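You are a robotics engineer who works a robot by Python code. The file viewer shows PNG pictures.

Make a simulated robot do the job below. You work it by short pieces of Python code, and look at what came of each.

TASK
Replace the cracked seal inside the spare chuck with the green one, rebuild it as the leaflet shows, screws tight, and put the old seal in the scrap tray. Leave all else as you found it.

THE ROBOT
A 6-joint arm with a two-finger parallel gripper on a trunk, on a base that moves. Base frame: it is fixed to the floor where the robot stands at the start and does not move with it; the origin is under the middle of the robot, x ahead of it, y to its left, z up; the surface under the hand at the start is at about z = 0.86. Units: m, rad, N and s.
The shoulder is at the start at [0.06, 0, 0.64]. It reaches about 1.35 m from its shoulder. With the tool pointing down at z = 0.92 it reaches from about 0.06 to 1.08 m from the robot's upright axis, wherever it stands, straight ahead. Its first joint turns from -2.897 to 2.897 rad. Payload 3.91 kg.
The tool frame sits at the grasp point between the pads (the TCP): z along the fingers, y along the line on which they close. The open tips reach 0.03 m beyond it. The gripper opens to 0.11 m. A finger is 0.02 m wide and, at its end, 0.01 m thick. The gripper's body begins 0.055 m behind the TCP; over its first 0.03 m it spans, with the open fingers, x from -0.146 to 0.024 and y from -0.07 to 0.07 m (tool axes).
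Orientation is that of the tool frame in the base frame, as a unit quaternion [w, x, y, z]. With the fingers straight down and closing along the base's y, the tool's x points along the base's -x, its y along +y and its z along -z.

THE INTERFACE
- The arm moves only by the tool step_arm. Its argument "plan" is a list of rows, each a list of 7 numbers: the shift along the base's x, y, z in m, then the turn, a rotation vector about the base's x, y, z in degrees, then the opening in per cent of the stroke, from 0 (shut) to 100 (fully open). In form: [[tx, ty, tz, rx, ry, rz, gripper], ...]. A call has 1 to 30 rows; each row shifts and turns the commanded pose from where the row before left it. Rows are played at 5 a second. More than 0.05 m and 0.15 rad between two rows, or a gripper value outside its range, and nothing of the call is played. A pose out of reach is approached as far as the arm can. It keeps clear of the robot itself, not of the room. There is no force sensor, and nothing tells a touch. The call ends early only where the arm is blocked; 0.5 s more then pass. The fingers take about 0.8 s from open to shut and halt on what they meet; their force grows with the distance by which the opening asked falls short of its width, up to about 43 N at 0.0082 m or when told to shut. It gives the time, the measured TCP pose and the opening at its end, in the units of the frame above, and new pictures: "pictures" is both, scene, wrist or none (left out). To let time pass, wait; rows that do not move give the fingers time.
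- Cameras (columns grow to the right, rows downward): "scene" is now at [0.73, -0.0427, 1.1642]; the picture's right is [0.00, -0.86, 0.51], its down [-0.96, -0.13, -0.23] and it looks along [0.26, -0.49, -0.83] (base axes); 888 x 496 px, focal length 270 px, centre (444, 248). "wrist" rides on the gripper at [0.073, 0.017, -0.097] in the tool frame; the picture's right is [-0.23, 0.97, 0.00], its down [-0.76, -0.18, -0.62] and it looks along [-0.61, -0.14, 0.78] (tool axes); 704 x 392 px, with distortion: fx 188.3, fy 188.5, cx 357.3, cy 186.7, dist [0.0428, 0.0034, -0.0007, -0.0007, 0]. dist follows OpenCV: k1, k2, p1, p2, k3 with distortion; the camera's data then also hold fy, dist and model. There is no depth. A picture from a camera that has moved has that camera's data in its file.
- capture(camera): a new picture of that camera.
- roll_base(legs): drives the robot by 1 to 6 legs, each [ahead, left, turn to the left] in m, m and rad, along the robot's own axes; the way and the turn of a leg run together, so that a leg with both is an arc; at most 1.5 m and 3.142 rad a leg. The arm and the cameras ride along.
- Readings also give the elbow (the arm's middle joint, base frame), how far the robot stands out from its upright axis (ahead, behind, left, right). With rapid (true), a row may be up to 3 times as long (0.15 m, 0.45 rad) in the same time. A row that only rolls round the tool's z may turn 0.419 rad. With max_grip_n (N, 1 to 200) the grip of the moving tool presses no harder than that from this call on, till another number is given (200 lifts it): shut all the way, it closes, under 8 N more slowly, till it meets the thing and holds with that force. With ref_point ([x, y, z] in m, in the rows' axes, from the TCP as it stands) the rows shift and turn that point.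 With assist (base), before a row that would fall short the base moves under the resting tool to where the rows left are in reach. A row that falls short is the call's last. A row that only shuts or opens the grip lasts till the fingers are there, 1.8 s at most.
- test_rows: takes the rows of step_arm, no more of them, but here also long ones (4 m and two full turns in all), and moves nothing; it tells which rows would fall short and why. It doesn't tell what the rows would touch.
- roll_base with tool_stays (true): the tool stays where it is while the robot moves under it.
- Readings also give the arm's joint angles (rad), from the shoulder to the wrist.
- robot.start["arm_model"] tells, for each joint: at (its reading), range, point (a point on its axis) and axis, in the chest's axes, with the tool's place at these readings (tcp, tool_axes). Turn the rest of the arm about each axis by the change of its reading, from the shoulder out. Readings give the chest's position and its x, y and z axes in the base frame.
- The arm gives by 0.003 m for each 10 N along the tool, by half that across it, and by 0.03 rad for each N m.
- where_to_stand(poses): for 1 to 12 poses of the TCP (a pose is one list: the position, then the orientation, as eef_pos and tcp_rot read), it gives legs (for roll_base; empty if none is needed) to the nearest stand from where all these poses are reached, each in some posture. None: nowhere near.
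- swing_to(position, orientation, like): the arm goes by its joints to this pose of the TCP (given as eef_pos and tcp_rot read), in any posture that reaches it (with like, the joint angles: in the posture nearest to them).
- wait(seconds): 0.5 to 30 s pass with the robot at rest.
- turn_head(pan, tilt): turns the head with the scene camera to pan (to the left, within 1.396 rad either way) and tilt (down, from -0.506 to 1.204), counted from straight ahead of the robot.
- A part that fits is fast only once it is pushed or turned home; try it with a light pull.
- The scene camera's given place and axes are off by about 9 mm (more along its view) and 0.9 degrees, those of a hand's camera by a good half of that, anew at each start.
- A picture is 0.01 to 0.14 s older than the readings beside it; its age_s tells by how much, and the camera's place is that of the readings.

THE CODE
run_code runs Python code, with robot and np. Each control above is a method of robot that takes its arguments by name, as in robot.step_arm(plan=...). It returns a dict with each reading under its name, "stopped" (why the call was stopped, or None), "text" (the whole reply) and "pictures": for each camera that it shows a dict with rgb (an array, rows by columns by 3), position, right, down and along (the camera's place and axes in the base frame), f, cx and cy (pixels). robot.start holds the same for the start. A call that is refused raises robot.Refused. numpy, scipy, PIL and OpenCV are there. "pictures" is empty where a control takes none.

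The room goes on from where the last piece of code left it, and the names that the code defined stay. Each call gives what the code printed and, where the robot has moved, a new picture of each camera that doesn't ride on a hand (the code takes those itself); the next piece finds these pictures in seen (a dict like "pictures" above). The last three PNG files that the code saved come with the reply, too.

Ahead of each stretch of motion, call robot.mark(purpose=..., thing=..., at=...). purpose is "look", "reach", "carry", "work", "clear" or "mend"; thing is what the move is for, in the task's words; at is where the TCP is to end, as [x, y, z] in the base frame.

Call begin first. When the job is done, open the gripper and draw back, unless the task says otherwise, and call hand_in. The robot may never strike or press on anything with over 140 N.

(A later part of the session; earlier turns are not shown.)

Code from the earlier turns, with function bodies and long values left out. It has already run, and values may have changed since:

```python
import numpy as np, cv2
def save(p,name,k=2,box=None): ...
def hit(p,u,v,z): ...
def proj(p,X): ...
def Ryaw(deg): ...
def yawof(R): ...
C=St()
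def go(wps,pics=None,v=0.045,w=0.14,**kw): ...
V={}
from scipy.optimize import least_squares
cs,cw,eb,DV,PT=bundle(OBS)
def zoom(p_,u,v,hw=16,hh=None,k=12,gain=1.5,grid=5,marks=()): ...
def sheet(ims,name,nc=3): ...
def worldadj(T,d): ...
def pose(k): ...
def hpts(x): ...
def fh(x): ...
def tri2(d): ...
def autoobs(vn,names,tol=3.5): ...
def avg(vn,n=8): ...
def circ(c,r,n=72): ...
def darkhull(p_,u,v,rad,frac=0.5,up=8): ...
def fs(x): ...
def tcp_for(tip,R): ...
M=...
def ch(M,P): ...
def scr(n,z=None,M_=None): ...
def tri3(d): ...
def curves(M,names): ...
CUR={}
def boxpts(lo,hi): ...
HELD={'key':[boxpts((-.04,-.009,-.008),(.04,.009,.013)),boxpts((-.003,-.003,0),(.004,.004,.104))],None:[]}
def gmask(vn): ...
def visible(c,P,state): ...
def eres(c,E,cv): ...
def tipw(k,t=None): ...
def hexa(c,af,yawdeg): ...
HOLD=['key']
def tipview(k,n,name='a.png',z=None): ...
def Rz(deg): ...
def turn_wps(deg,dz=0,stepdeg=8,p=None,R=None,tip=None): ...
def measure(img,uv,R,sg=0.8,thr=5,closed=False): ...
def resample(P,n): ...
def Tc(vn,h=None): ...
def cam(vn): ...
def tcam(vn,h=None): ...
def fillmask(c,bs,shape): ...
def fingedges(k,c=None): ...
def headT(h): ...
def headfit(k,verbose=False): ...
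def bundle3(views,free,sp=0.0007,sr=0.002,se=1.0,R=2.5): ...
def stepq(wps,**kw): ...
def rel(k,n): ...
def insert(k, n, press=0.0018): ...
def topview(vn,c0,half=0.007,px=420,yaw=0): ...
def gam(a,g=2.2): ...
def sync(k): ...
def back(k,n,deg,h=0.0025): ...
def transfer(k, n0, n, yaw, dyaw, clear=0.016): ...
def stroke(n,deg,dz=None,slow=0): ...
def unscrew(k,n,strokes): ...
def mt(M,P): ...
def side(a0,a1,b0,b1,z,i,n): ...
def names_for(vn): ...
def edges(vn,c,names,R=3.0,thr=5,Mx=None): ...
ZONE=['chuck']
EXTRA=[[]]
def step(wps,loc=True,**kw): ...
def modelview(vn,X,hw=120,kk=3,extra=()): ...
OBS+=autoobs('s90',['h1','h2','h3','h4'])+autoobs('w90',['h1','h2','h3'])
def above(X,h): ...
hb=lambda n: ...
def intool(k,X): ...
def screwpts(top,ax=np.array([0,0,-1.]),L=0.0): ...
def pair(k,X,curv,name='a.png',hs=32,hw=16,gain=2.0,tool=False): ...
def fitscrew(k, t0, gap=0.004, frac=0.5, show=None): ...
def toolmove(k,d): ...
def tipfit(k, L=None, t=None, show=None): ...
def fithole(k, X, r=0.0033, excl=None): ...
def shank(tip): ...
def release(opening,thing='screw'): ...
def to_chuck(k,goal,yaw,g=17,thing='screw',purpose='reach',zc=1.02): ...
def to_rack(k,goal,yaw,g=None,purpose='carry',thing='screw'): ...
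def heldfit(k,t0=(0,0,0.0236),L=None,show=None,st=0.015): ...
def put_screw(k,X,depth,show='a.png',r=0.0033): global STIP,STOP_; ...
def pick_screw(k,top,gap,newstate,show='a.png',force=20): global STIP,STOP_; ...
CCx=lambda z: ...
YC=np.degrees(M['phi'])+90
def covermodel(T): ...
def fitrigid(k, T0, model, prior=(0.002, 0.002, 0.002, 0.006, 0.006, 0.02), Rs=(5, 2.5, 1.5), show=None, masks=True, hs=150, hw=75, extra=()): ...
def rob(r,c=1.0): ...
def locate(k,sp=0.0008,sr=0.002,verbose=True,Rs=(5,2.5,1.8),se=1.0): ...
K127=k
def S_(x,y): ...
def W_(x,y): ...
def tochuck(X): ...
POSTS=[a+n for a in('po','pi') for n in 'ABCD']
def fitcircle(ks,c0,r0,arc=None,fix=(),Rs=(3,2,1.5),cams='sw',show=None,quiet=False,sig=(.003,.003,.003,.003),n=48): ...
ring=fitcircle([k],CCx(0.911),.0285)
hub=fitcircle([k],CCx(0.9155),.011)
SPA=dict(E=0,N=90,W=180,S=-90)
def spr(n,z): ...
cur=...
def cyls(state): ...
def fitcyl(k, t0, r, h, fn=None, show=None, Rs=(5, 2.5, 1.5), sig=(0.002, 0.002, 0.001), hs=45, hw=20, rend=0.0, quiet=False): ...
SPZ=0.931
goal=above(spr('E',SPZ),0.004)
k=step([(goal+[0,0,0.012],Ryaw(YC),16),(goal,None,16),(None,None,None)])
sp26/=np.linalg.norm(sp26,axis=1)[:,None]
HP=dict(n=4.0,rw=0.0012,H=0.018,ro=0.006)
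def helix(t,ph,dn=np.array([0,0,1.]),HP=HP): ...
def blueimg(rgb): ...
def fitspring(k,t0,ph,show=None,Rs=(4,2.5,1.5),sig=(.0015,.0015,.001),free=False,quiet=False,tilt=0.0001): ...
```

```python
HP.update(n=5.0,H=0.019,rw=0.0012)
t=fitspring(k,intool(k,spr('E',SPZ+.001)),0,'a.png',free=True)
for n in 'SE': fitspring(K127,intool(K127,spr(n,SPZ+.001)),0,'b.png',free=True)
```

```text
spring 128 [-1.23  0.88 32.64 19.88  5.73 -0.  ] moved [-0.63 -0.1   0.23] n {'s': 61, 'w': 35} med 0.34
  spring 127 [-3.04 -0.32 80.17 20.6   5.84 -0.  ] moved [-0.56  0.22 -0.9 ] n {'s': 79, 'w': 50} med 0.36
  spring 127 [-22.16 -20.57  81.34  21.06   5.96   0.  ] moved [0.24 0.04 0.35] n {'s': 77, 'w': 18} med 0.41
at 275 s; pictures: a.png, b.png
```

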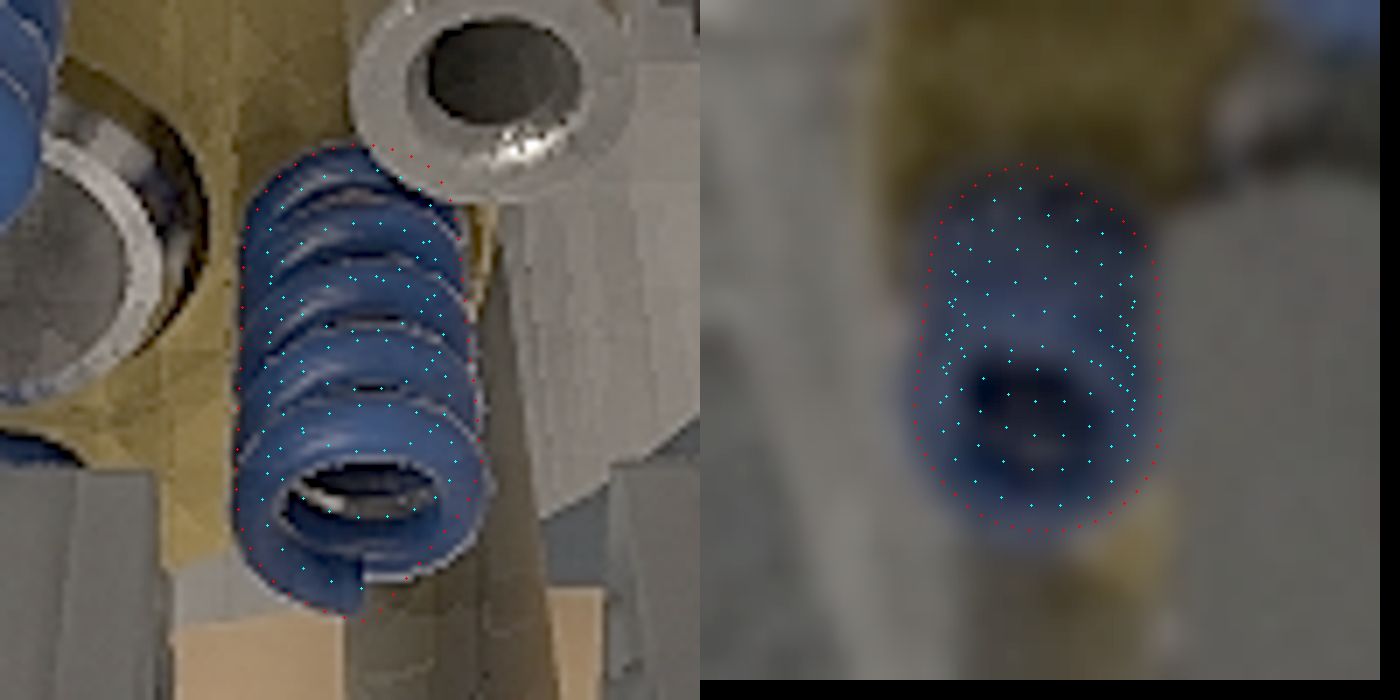

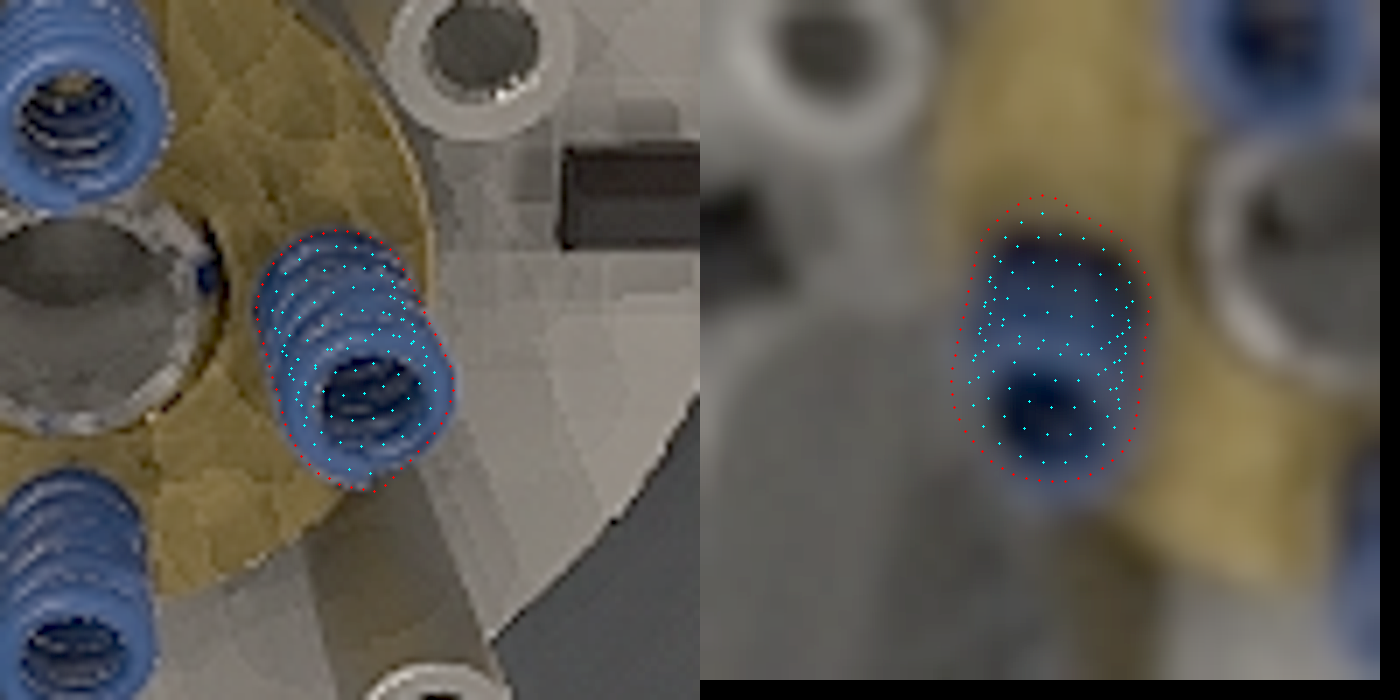

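```python
HP.update(H=0.020,ro=0.0058); SPZ=0.932; ZS=0.019
HELD['spring']=[np.vstack([circ([0,0,0.018],.007,12),circ([0,0,0.041],.007,12)])]
def pick_spring(k,top,ph,show='a.png'):
    global SPT,SPB
    t=fitspring(k,intool(k,top),ph); sync(k)
    k=stepq([(toolmove(k,t-[0,0,ZS]),None,16,0.007),(None,None,None)]); t=fitspring(k,intool(k,top)+t-intool(str(int(k)-1),top),ph,show)
    if not(abs(t[1])<0.0012 and abs(t[0])<0.0025 and abs(t[2]-ZS)<0.002):
        d=t-intool(k,top); sync(k); k=stepq([(toolmove(k,(t-[0,0,ZS])*.9),None,None),(None,None,None)]); t=fitspring(k,intool(k,top)+d,ph,show)
        assert abs(t[1])<0.0015
    go([(None,None,0)],max_grip_n=12); HOLD[0]='spring'
    robot.mark(purpose='carry',thing='spring',at=(C.p+[0,0,0.025]).tolist())
    k=stepq([(C.p+[0,0,0.008],None,None,0.004),(C.p+[0,0,0.026],None,None,0.009)]); SPT=fitspring(k,[t[0],0,t[2]],ph,show,sig=(.0015,.0005,.0012),tilt=.01); SPB=fitspring.bottom
    print(' ',k,'lifted; open',C.last['opening']); sync(k); return k
k=pick_spring(k,spr('E',SPZ),0)
```

```text
spring 128 [-1.17  0.87 32.58 20.    5.8  -0.  ] moved [-0.56 -0.11  0.16] n {'s': 58, 'w': 35} med 0.34
  spring 129 [ 0.07 -0.26 18.45 20.    5.8  -0.  ] moved [-0.04  0.01  0.03] n {'s': 45, 'w': 43} med 0.49
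t 276.1 pos [0.9019, -0.2018, 0.9503] err [-0.1 -1.  -0.5] yaw 72.91 zax [-0.004  0.002 -1.   ] open 0.0119 q [0.407, 0.386, 0.0, 1.292, -0.002, 1.463, -2.091] stopped None
  spring 130 [-0.53  0.28 17.49 20.    5.8  -0.08] moved [-0.6   0.28 -0.96] n {'s': 20, 'w': 10} med 0.48
  130 lifted; open 0.0118
at 277 s; pictures: scene, a.png
```

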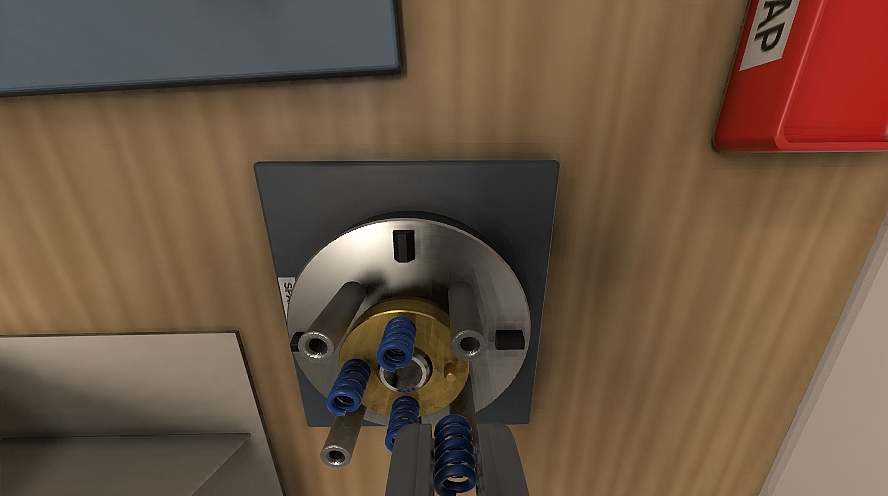

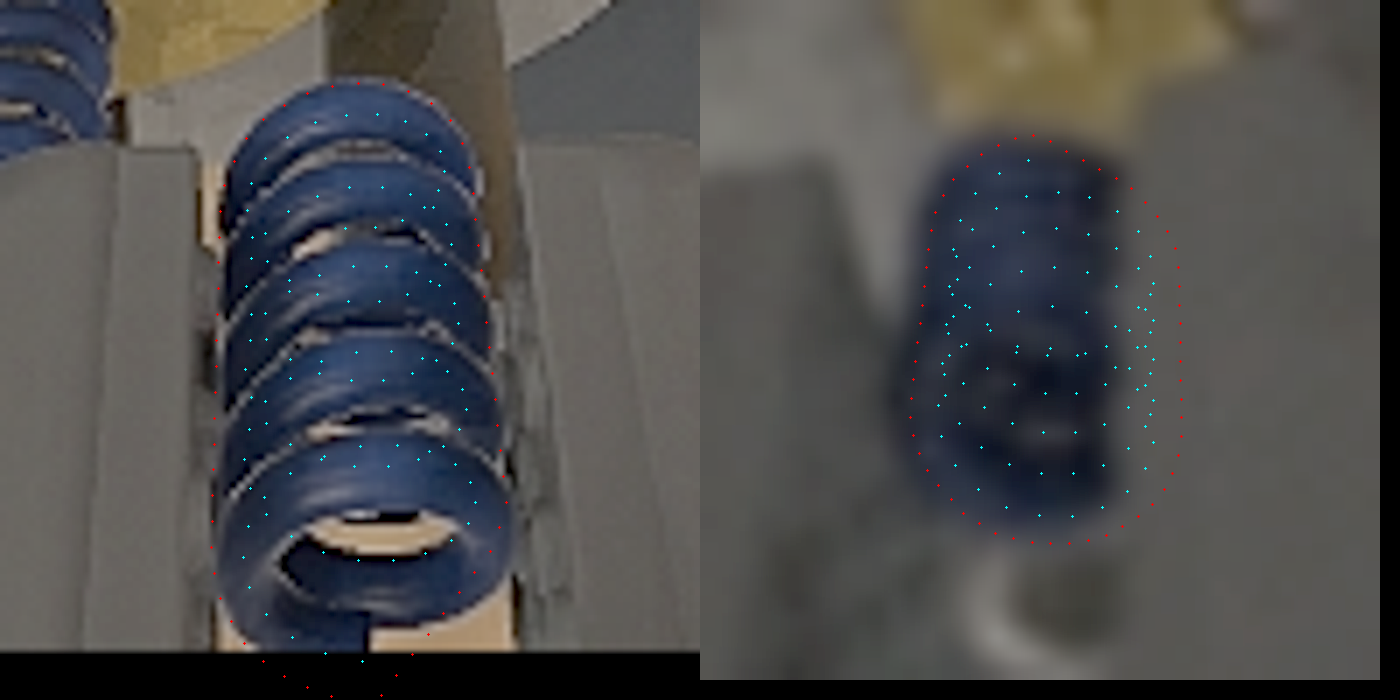

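```python
def gmask0(vn):
    c=tcam(vn); o=V[vn]['open']/2+0.0002; m=np.zeros(c['rgb'].shape[:2],np.uint8)
    bs=[boxpts((-.0095,s*o,-.02 if vn[0]=='s' else -.055),(.0095,s*(o+.011),.030)) for s in(1,-1)]
    for b in bs: cv2.fillConvexPoly(m,cv2.convexHull(np.clip(proj(c,b),-3000,3000).round().astype(np.int32)),1)
    return m
def fitspring(k,t0,ph,show=None,Rs=(4,2.5,1.5),sig=(.0015,.0015,.001),free=False,quiet=False,tilt=0.0001):
    t0=np.array(t0,float); dn=pose(k)[:3,:3].T@[0,0,-1.]; cams={c_:tcam(c_+k) for c_ in 'sw'}; gm={c_:gmask0(c_+k) for c_ in 'sw'}
    if abs(t0[1])<.003: gm['s'][:,425:485]=0; gm['w'][:,:346]=0; gm['w']=cv2.dilate(gm['w'],np.ones((3,3)))
    im={c_:blueimg(V[c_+k]['rgb']) for c_ in 'sw'}; x0=np.array([*t0,HP['H'],HP['ro'],0]); x=x0.copy(); sg=np.array([*sig,.002 if free else 1e-5,.001 if free else 1e-5,tilt])
    def pts(x): return (helix(x[:3],ph,dn+[x[5],0,0],dict(HP,H=x[3],ro=x[4]))[:,None]+HP['rw']*1.03*sp26).reshape(-1,3)
    for R in Rs:
        E={}
        for c_,c in cams.items():
            uv=proj(c,pts(x)); hi=cv2.convexHull(uv.astype(np.float32),returnPoints=False)[:,0]; hull=resample(uv[np.r_[hi,hi[0]]],90 if c_=='s' else 50)
            near=np.array([np.min(np.linalg.norm(uv-h,axis=1)) for h in hull])<(1.5 if c_=='s' else 2)
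            I,U,nn=measure(im[c_],hull,R if c_=='s' else max(1.8,R*.6),0.8 if c_=='s' else .5,8)
            if len(I)==0: continue
            ok=near[I]&(gm[c_][hull[I,1].astype(int).clip(0,gm[c_].shape[0]-1),hull[I,0].astype(int)]==0); U,nn=U[ok],nn[ok]
            if len(U): E[c_]=(U,nn*np.sign(((U-uv.mean(0))*nn).sum(1))[:,None])
        def f(x): P=pts(x); return np.concatenate([rob(((proj(cams[c_],P)@nn.T).max(0)-(U*nn).sum(1))/(.7 if R<4 else 2)) for c_,(U,nn) in E.items()]+[(x-x0)/sg])
        sol=least_squares(f,x,x_scale=[.001]*5+[.02]); x=sol.x
    if not quiet: print('  spring',k,np.round(x[[0,1,2,5]]*1000,2),'moved',np.round((x[:3]-t0)*1000,2),'n',{c_:len(E[c_][0]) for c_ in E},'med %.2f'%np.median(np.abs(sol.fun)))
    if show:
        ims=[]
        for c_,h in(('s',58),('w',20)):
            uv=proj(cams[c_],pts(x)); hull=cv2.convexHull(uv.astype(np.float32))[:,0]
            ims.append(zoom(V[c_+k],*(uv.mean(0)-[0,h*.25]),h,h,700//(2*h),1.6,0,[resample(np.vstack([hull,hull[:1]]),60),proj(cams[c_],helix(x[:3],ph,dn+[x[5],0,0],dict(HP,H=x[3],ro=x[4])))]))
        sheet(ims,show)
    fitspring.bottom=x[:3]+(dn+[x[5],0,0])*x[3]
    return x[:3]
SPT=fitspring(k,[0,0,.0185],0,sig=(.0015,.0005,.0012),tilt=.01); SPB=fitspring.bottom
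# the pins, from the pictures taken while the cover was set down
OBS+=[o for k_ in('125','126') for o in autoobs('s'+k_,['p2','p3','p4'],6)]
for k_ in('125','126'): locate(k_)
for n in('p2','p3','p4'): print(n,PT[n],[np.round(hit(cam('s'+k_),*[o[2:4] for o in OBS if o[:2]==(n,'s'+k_)][0],PT[n][2]),4) for k_ in('125','126') if any(o[:2]==(n,'s'+k_) for o in OBS)])
def to_pins(k,goal,yaw,g=None,purpose='carry',thing='spring',zt=1.035):
    y0=yawof(C.R); ZONE[0]='mat'; EXTRA[0]=[]; robot.mark(purpose=purpose,thing=thing,at=list(goal)); p=C.p
    return stepq([([p[0]+.003,p[1]+0.02,max(p[2]+.02,1.0)],None,g),([0.92,-0.06,zt],None,g),([0.935,0.09,zt],Ryaw((y0+yaw)/2),g),([goal[0]-0.004,goal[1]-0.025,0.975],Ryaw(yaw),g),(goal+[0,0,0.015],None,g),(goal,None,g),(None,None,None),(None,None,None)])
k=to_pins(k,PT['p4']+[0,0,0.007]-C.R@SPB,YC)
SPT=fitspring(k,SPT,0,'a.png',sig=(.0015,.0005,.0012),tilt=.01); SPB=fitspring.bottom; print(np.round((tipw(k,SPB)-PT['p4'])*1000,2))
pair(k,PT['p4'],[circ(PT['p4'],.0025,24),circ(PT['p4']-[0,0,.005],.0025,24),circ(tipw(k,SPB),.0035,24)],'b.png')
```

```text
spring 130 [-0.18  0.1  17.7  -4.68] moved [-0.18  0.1  -0.8 ] n {'s': 59, 'w': 30} med 0.58
skip p2 s125 (734.8508915174815, 70.74158850641129) (np.float64(736.946726645218), np.float64(61.19388140985359))
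skip p3 s125 (703.4663498074152, 204.18439832958583) (np.float64(705.548403042254), np.float64(197.38029972528474))
pose 125 [0.8376 0.2231 0.9587] vs read [ 0.6  0.9 -0.5 -0.4  0.4 -0.2] vs cmd [ 2.5  2.2 -0.2] [0.6 3.6 1.9] med 0.15 n 53
pose 126 [0.8374 0.2231 0.9521] vs read [ 0.8  1.4 -0.   0.1  0.2 -0.3] vs cmd [2.3 2.1 1.2] [0.8 0.2 1.9] med 0.22 n 54
p2 [0.97485278 0.30171529 0.87396058] [array([0.9749, 0.3017, 0.874 ])]
p3 [0.96205905 0.25316439 0.87429829] [array([0.9619, 0.2532, 0.8743])]
p4 [0.94953079 0.2044797  0.87409856] [array([0.9493, 0.2045, 0.8741]), array([0.9494, 0.2047, 0.8741])]
  spring 131 [ 0.07  0.09 18.06 -0.12] moved [ 0.25 -0.01  0.36] n {'s': 63, 'w': 30} med 0.58
[ 0.3  -0.36  6.8 ]
at 281 s; pictures: scene, a.png, b.png
```

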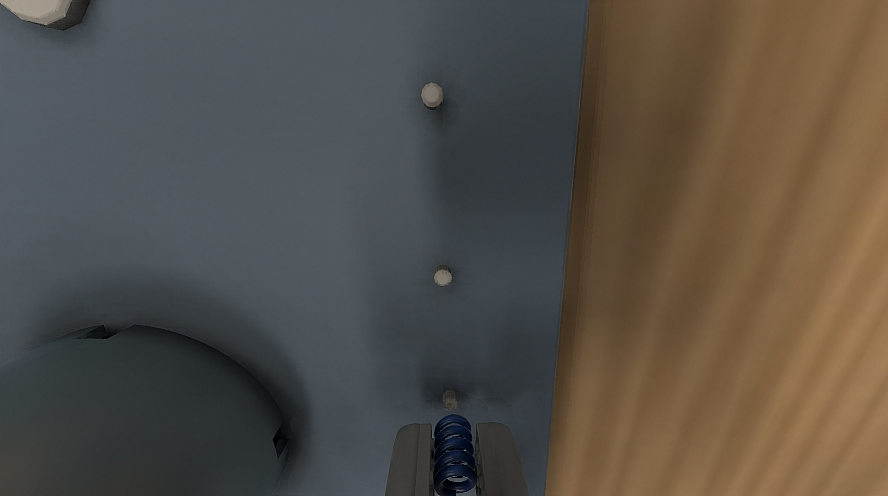

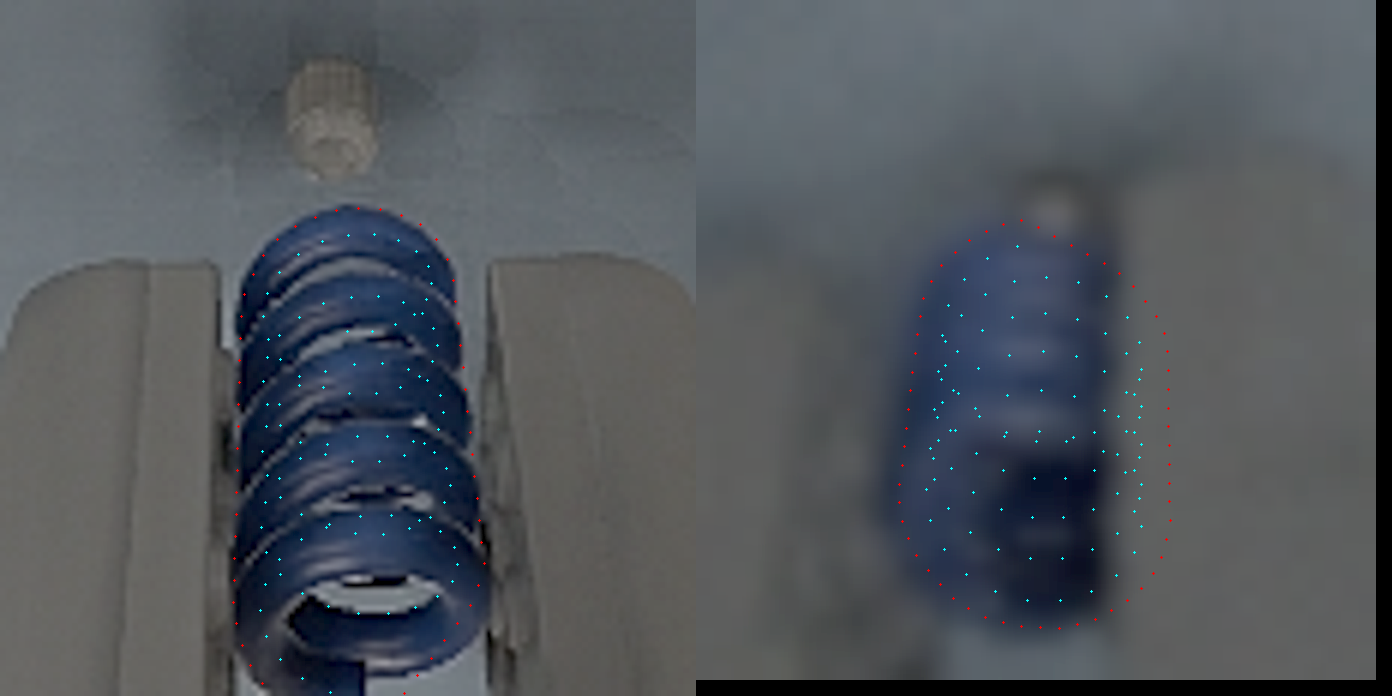

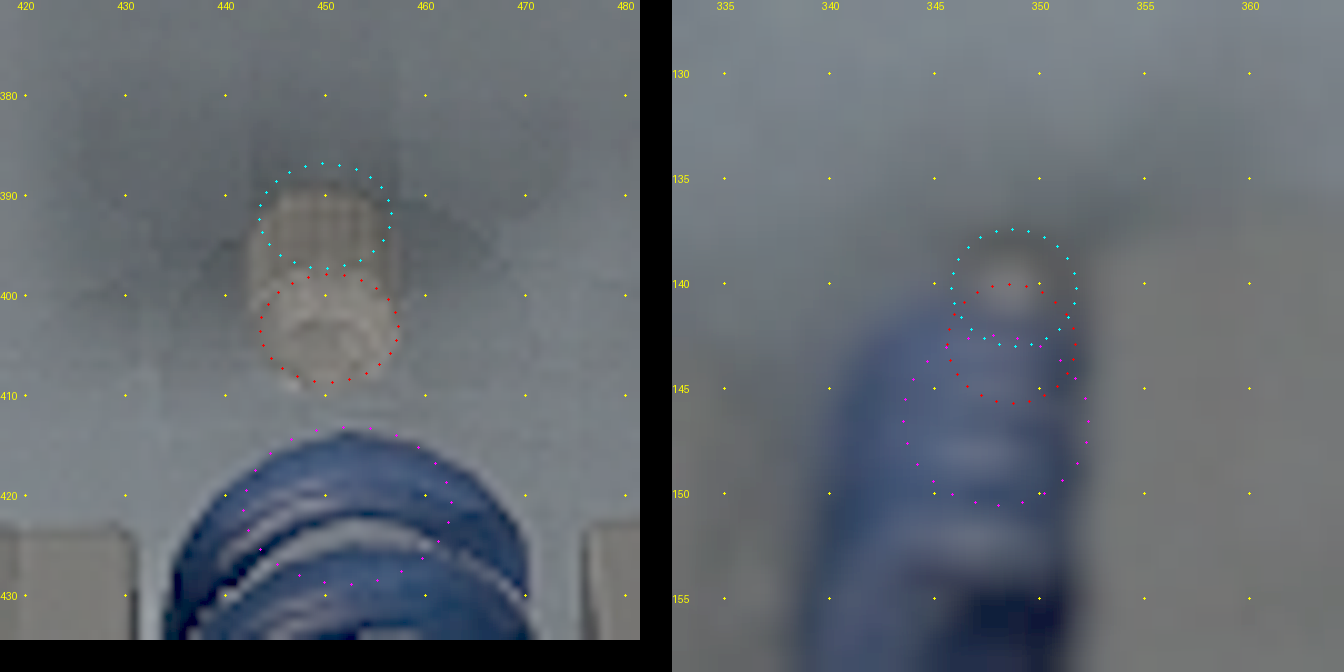

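```python
def put_spring(k,X,zfloor,ph,show='a.png',tol=0.0009):
    global SPT,SPB
    SPT=fitspring(k,SPT,ph,None,sig=(.001,.0005,.001),tilt=.01); SPB=fitspring.bottom
    for it in range(2):
        e=tipw(k,SPB)-X; print('  spring-pin',np.round(e*1000,2))
        if np.hypot(*e[:2])<tol: break
        sync(k); k=stepq([(C.p-e*[.85,.85,1]+[0,0,0.002],None,None),(None,None,None)]); e=tipw(k,SPB)-X
    sync(k); lat=-np.array([e[0],e[1],0])*0.7; dz=zfloor+0.0002-tipw(k,SPB)[2]
    k=stepq([(C.p+lat+[0,0,min(0,0.0015-e[2])],None,None),(C.p+lat+[0,0,dz],None,None,0.003),(None,None,None)])
    t=fitspring(k,SPT,ph,show,sig=(.001,.0005,.001),tilt=.01); b=tipw(k,fitspring.bottom)
    print(' ',k,'down: off axis',np.round((b-X)[:2]*1000,2),'above floor %.2f'%((b[2]-zfloor)*1000),'lag %.2f'%((pose(k)[2,3]-C.p[2])*1000))
    return k,(b[2]-zfloor<0.002 and np.hypot(*(b-X)[:2])<0.0016)
k,ok=put_spring(k,PT['p4'],0.8692,0); print(ok)
```

```text
spring 131 [ 0.07  0.09 18.07 -0.18] moved [0.01 0.   0.01] n {'s': 63, 'w': 30} med 0.58
  spring-pin [ 0.3  -0.37  6.79]
  spring 132 [ 0.23  0.1  18.13 -2.86] moved [0.16 0.   0.06] n {'s': 62, 'w': 30} med 0.57
  132 down: off axis [ 0.34 -0.49] above floor 0.26 lag 0.12
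True
at 282 s; pictures: scene, a.png
```

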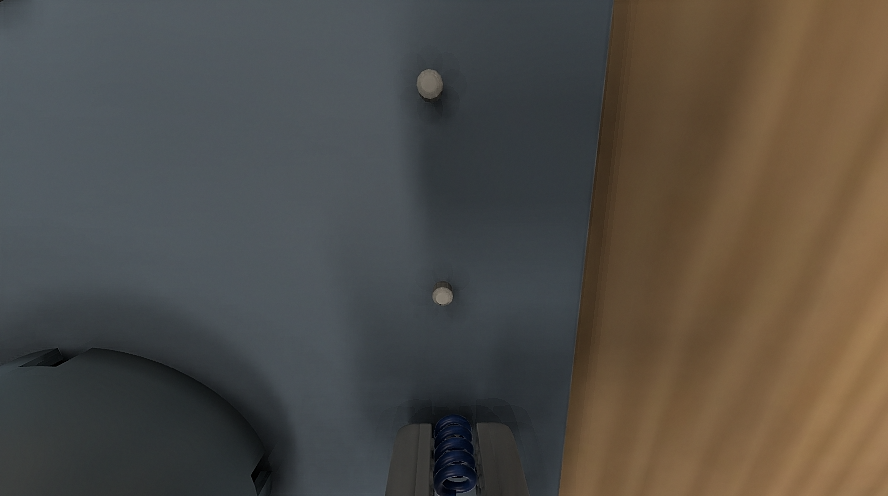

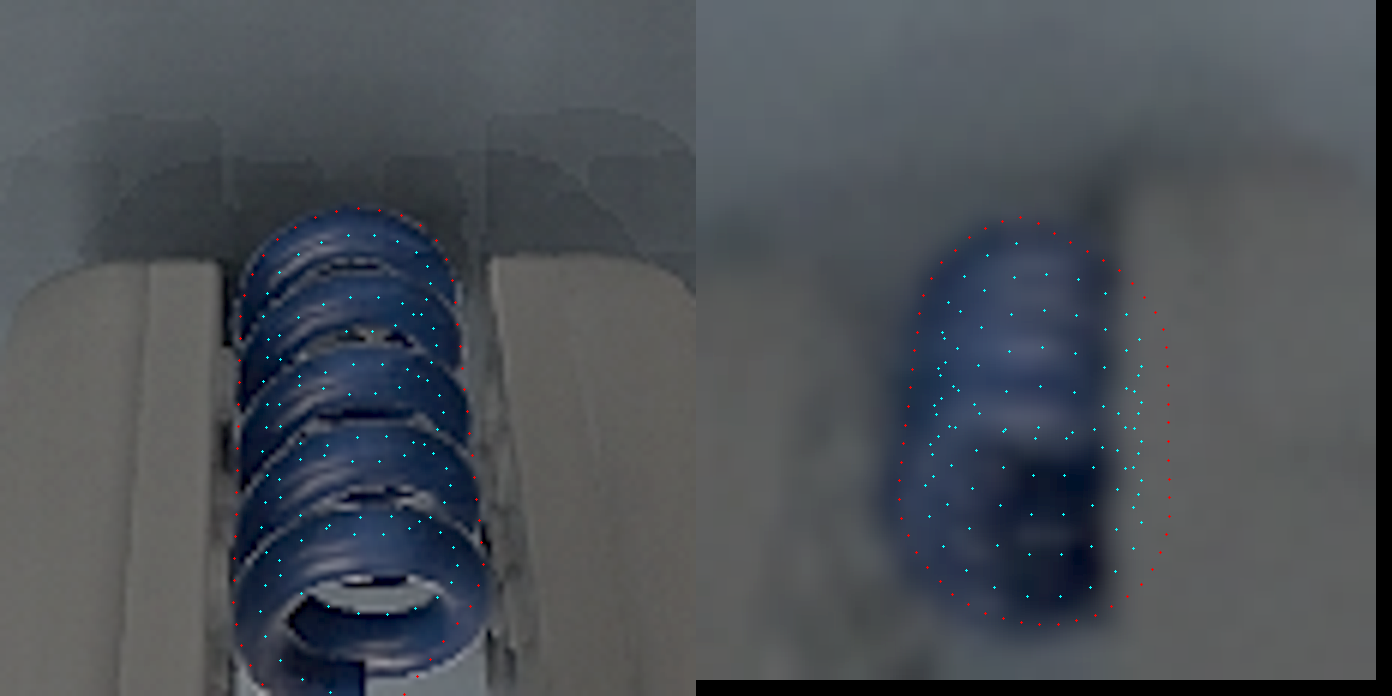

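```python
def warm(rgb):
    a=rgb.astype(np.float32); s=np.clip(((a[...,0]-a[...,2])/(a.sum(2)/3+10)+0.25)/0.4,0,1)*120; return np.dstack([s,s*0,s*0])
def fitpin(k,X,show=None):
    c=cam('s'+k); im=warm(V['s'+k]['rgb']); X0=np.array(X); x=X0[:2].copy(); m=cv2.dilate(fillmask(tcam('s'+k),[np.vstack([circ(SPT,.006,12),circ(SPB-[0,0,.002],.005,12)])],(496,888)),np.ones((3,3)))
    def pts(x): return np.vstack([circ([*x,.8692],.0028,24),circ([*x,.8730],.0028,24),circ([*x,.8742],.0022,24)])
    for R in(5,2.5,1.5):
        uv=proj(c,pts(x)); hull=cv2.convexHull(uv.astype(np.float32))[:,0]; hull=resample(np.vstack([hull,hull[:1]]),50)
        I,U,nn=measure(im,hull,R,0.8,6); ok=m[hull[I,1].astype(int),hull[I,0].astype(int)]==0; U,nn=U[ok],nn[ok]; nn=nn*np.sign(((U-uv.mean(0))*nn).sum(1))[:,None]
        x=least_squares(lambda x: np.concatenate([rob(((proj(c,pts(x))@nn.T).max(0)-(U*nn).sum(1))/(.7 if R<4 else 2)),(x-X0[:2])/.001]),x,x_scale=.001).x
    print('  pin vs model',np.round((x-X0[:2])*1000,2),len(U))
    if show: pair(k,X0,[pts(x)],show)
    return np.array([*x,X0[2]])
print(fitpin('131',PT['p4']))
def from_pins(k,goal,yaw,g,purpose='reach',thing='spring',zt=1.035):
    sync(k); y0=yawof(C.R); ZONE[0]='chuck'; EXTRA[0]=POSTS; robot.mark(purpose=purpose,thing=thing,at=list(goal)); p=C.p
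    return stepq([(p+[0,0,0.022],None,g,0.011),([p[0]-.004,p[1]-0.025,0.985],None,g),([0.935,0.09,zt],Ryaw((2*y0+yaw)/3),g),([0.92,-0.06,zt],Ryaw((y0+4*yaw)/5),g),([goal[0]+.003,goal[1]+0.025,goal[2]+0.035],Ryaw(yaw),g),(goal+[0,0,0.012],None,g),(goal,None,g),(None,None,None),(None,None,None)])
release(17,'spring')
k=from_pins(k,above(spr('W',SPZ),0.004),YC,16)
k=pick_spring(k,spr('W',SPZ),0,'b.png')
assert C.last['opening']>0.01
k=to_pins(k,PT['p3']+[0,0,0.007]-C.R@SPB,YC)
P=fitpin(k,PT['p3'],'c.png')
k,ok=put_spring(k,P,0.8692,0); print(ok)
```

```text
pin vs model [-0.43 -0.91] 50
[0.94909725 0.20356986 0.87409856]
  spring 133 [ 1.33 -0.64 33.39 -0.  ] moved [0.07 0.06 0.25] n {'s': 66, 'w': 50} med 0.41
  spring 134 [-1.26  0.38 18.91 -0.  ] moved [-0.21  0.02 -0.04] n {'s': 53, 'w': 37} med 0.38
t 288.0 pos [0.8635, -0.1917, 0.9504] err [ 0.  -2.3 -0.4] yaw 73.17 zax [-0.0032 -0.0024 -1.    ] open 0.0118 q [0.433, 0.325, 0.0, 1.377, -0.003, 1.435, -2.121] stopped None
  spring 135 [-1.99  0.11 19.29  5.8 ] moved [-0.73  0.11  0.37] n {'s': 66, 'w': 28} med 0.63
  135 lifted; open 0.0117
  pin vs model [-0.5  -1.41] 50
  spring 136 [-1.68  0.09 19.37 -6.27] moved [ 0.31 -0.02  0.08] n {'s': 72, 'w': 28} med 0.61
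  spring-pin [2.53 1.85 6.99]
  spring-pin [ 0.19 -0.53  2.47]
  spring 138 [-2.15  0.08 19.42 -3.96] moved [-0.47 -0.01  0.06] n {'s': 70, 'w': 28} med 0.55
  138 down: off axis [-0.01  0.49] above floor -0.49 lag -0.64
True
at 295 s; pictures: scene, b.png, c.png, a.png
```

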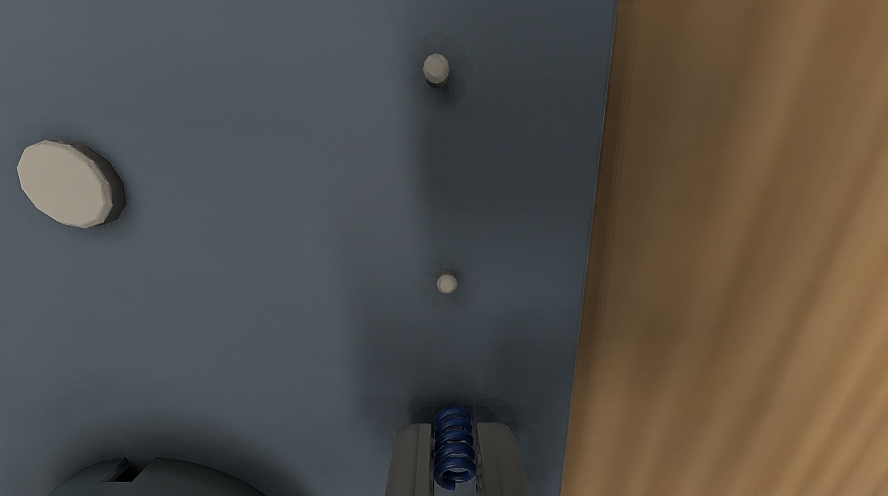

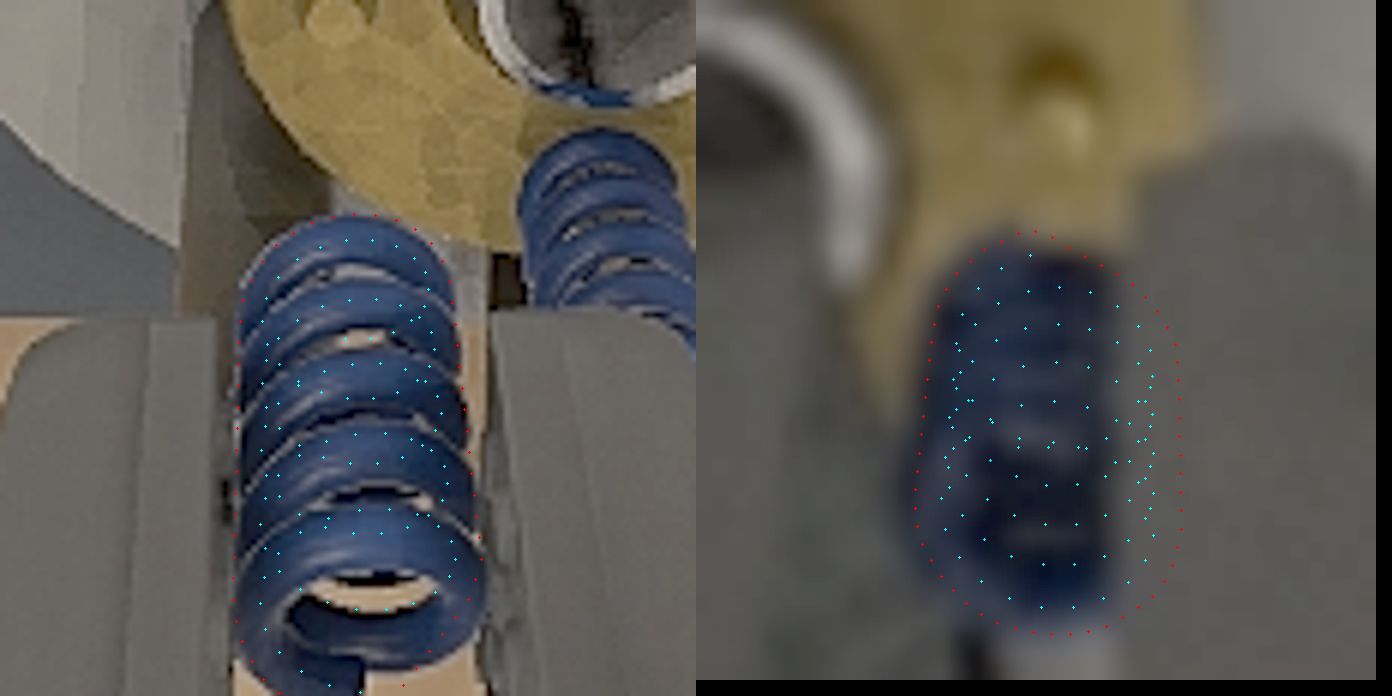

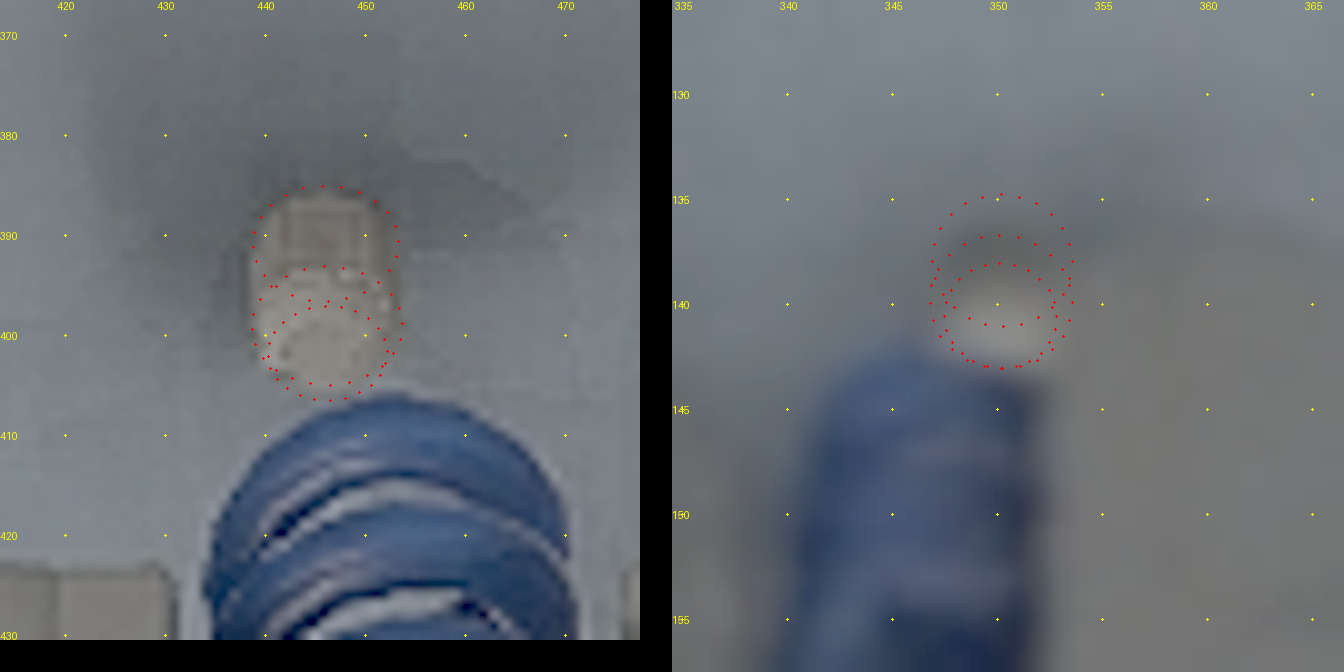

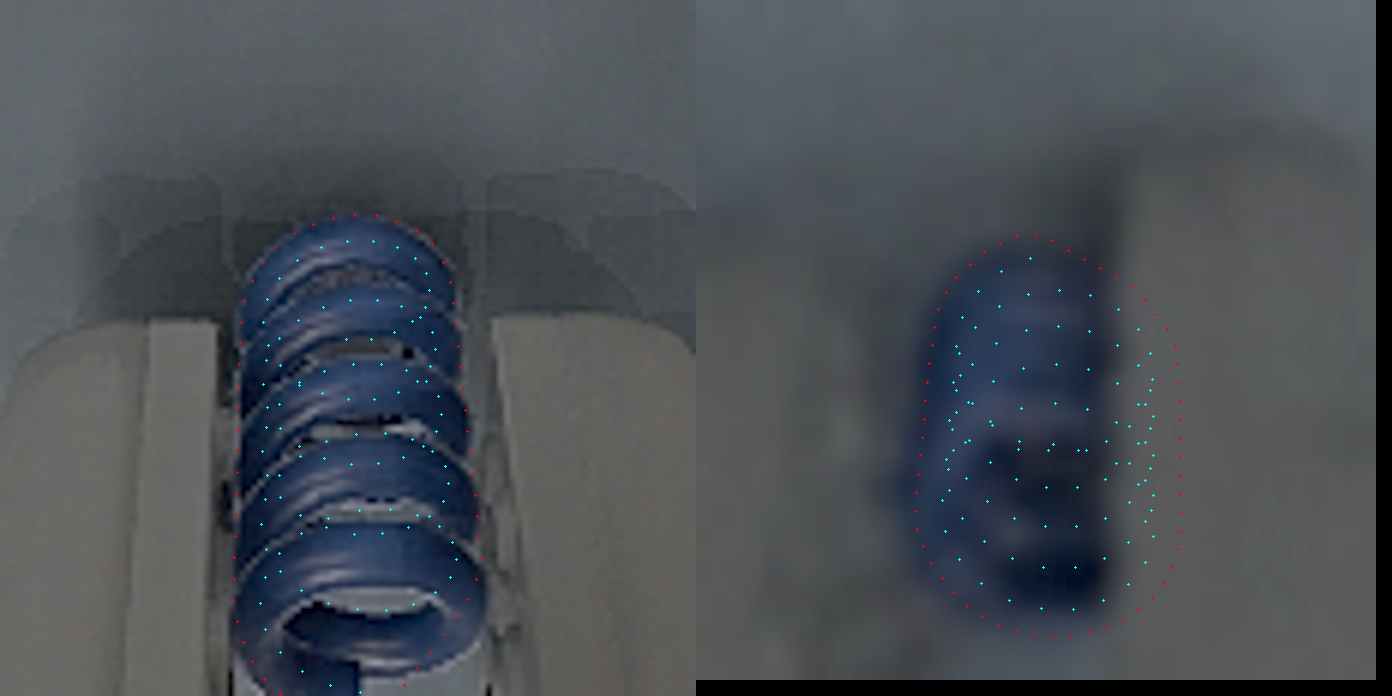

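```python
release(17,'spring'); Y2=YC-90
k=from_pins(k,above(spr('N',SPZ),0.004),Y2,16)
k=pick_spring(k,spr('N',SPZ),-np.pi/2,'b.png')
assert C.last['opening']>0.01
k=to_pins(k,PT['p2']+[0,0,0.007]-C.R@SPB,Y2)
P=fitpin(k,PT['p2'],'c.png'); print(np.round((tipw(k,SPB)-P)*1000,2))
```

```text
spring 139 [-0.04  0.15 33.88  0.  ] moved [-0.28  0.41 -0.08] n {'s': 80, 'w': 39} med 0.32
  spring 140 [-1.12  1.38 18.98  0.  ] moved [ 0.31 -0.04  0.1 ] n {'s': 55, 'w': 33} med 0.37
  spring 141 [-0.04  0.35 17.87 -0.  ] moved [ 0.02 -0.06 -0.26] n {'s': 47, 'w': 37} med 0.33
t 302.2 pos [0.8878, -0.1784, 0.9504] err [-0.7 -2.3 -0.6] yaw -17.14 zax [ 3.e-04  2.e-03 -1.e+00] open 0.0121 q [0.4, 0.337, 0.0, 1.363, 0.002, 1.44, -0.511] stopped None
  spring 142 [-0.44  0.2  18.47 -5.31] moved [-0.4  0.2  0.6] n {'s': 65, 'w': 30} med 0.47
  142 lifted; open 0.0121
  pin vs model [-0.46  0.39] 48
[0.13 1.32 8.17]
at 307 s; pictures: scene, b.png, c.png
```

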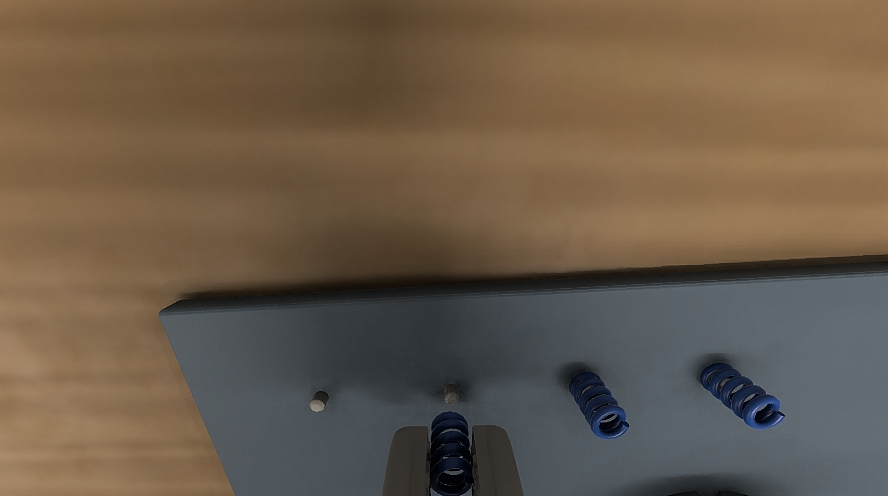

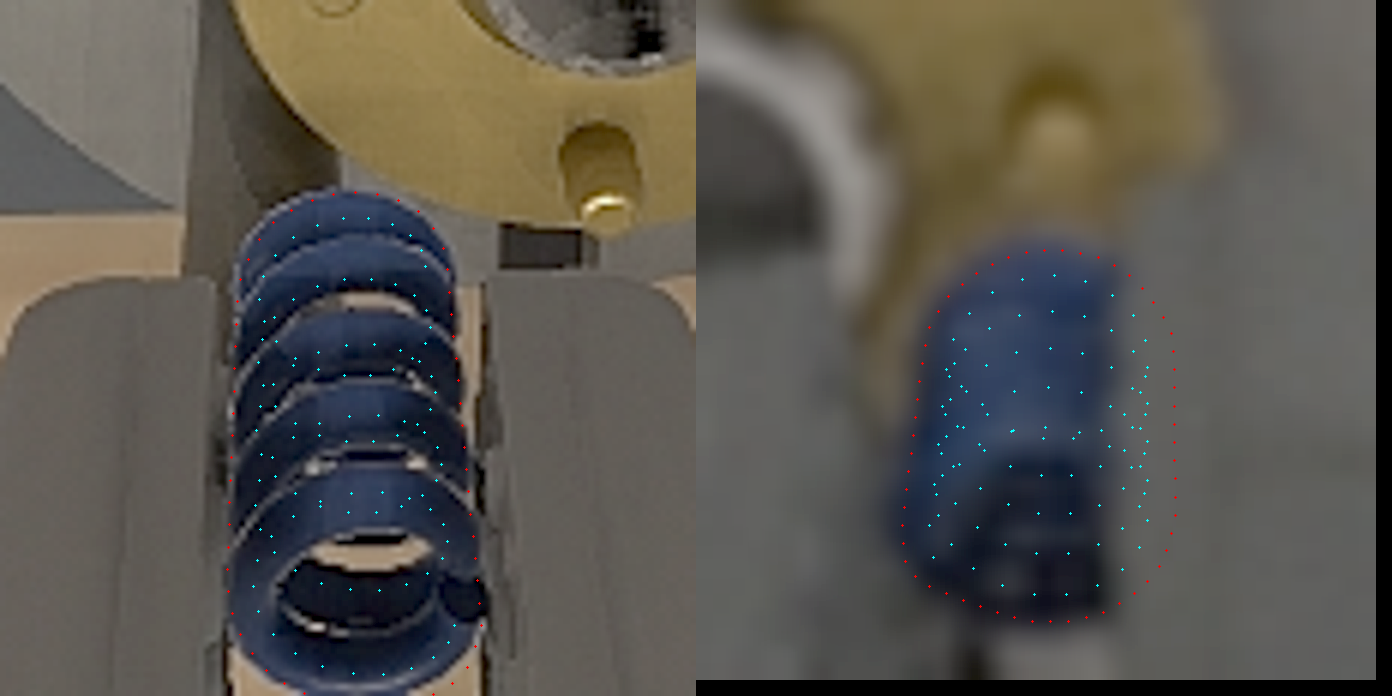

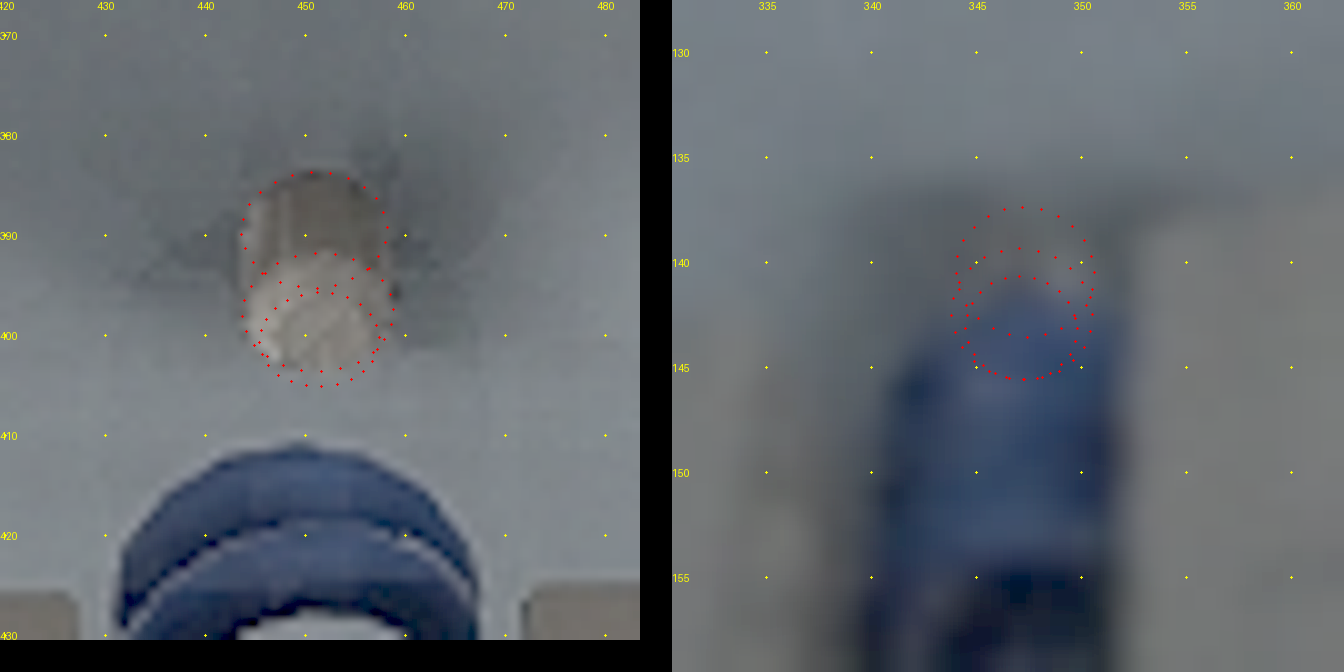

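```python
P=P+[0.0004,0,0.0004]
k,ok=put_spring(k,P,0.8697,-np.pi/2,None); print(ok); assert ok
release(17,'spring')
k=from_pins(k,above(spr('S',SPZ),0.004),Y2,16)
k=pick_spring(k,spr('S',SPZ),-np.pi/2,None); KRING=k
assert C.last['opening']>0.01
k=to_pins(k,PT['p1']+[0,0,0.007]-C.R@SPB,Y2)
P=fitpin(k,PT['p1'],'c.png')+[0.0004,0,0.0004]
k,ok=put_spring(k,P,0.8697,-np.pi/2); print(ok)
save(V['s'+KRING],'b.png',5,(270,190,570,450))
```

```text
spring 143 [-0.43  0.14 18.78  3.65] moved [ 0.01 -0.06  0.31] n {'s': 66, 'w': 30} med 0.47
  spring-pin [-0.49  1.38  7.46]
  spring-pin [0.01 0.32 2.04]
  spring 145 [-0.32  0.13 18.58 -4.35] moved [ 0.11 -0.01 -0.2 ] n {'s': 68, 'w': 30} med 0.58
  145 down: off axis [ 0.86 -0.39] above floor 0.16 lag -0.24
True
  spring 146 [-2.72  3.41 32.61  0.  ] moved [-0.25  0.25 -0.14] n {'s': 80, 'w': 32} med 0.48
  spring 147 [ 1.33  0.06 19.6  -0.  ] moved [0.28 0.06 0.04] n {'s': 56, 'w': 50} med 0.55
t 318.0 pos [0.8776, -0.2144, 0.9527] err [ 0.5 -0.1  1.6] yaw -17.02 zax [-0.0026 -0.0037 -1.    ] open 0.0117 q [0.436, 0.374, 0.0, 1.307, -0.005, 1.457, -0.553] stopped None
  spring 148 [ 2.08  0.04 19.52 -2.33] moved [ 0.75  0.04 -0.08] n {'s': 60, 'w': 31} med 0.43
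  148 lifted; open 0.0117
  pin vs model [-1.23 -0.28] 37
  spring 149 [ 1.95  0.06 19.8   8.9 ] moved [-0.13  0.02  0.28] n {'s': 62, 'w': 31} med 0.50
  spring-pin [2.4  0.23 5.17]
  spring-pin [-0.14 -0.3   1.41]
  spring 151 [ 2.14  0.09 19.62  3.07] moved [ 0.19  0.03 -0.19] n {'s': 67, 'w': 31} med 0.57
  151 down: off axis [-0.28  0.29] above floor 0.99 lag 0.60
True
at 326 s; pictures: scene, c.png, a.png, b.png
```

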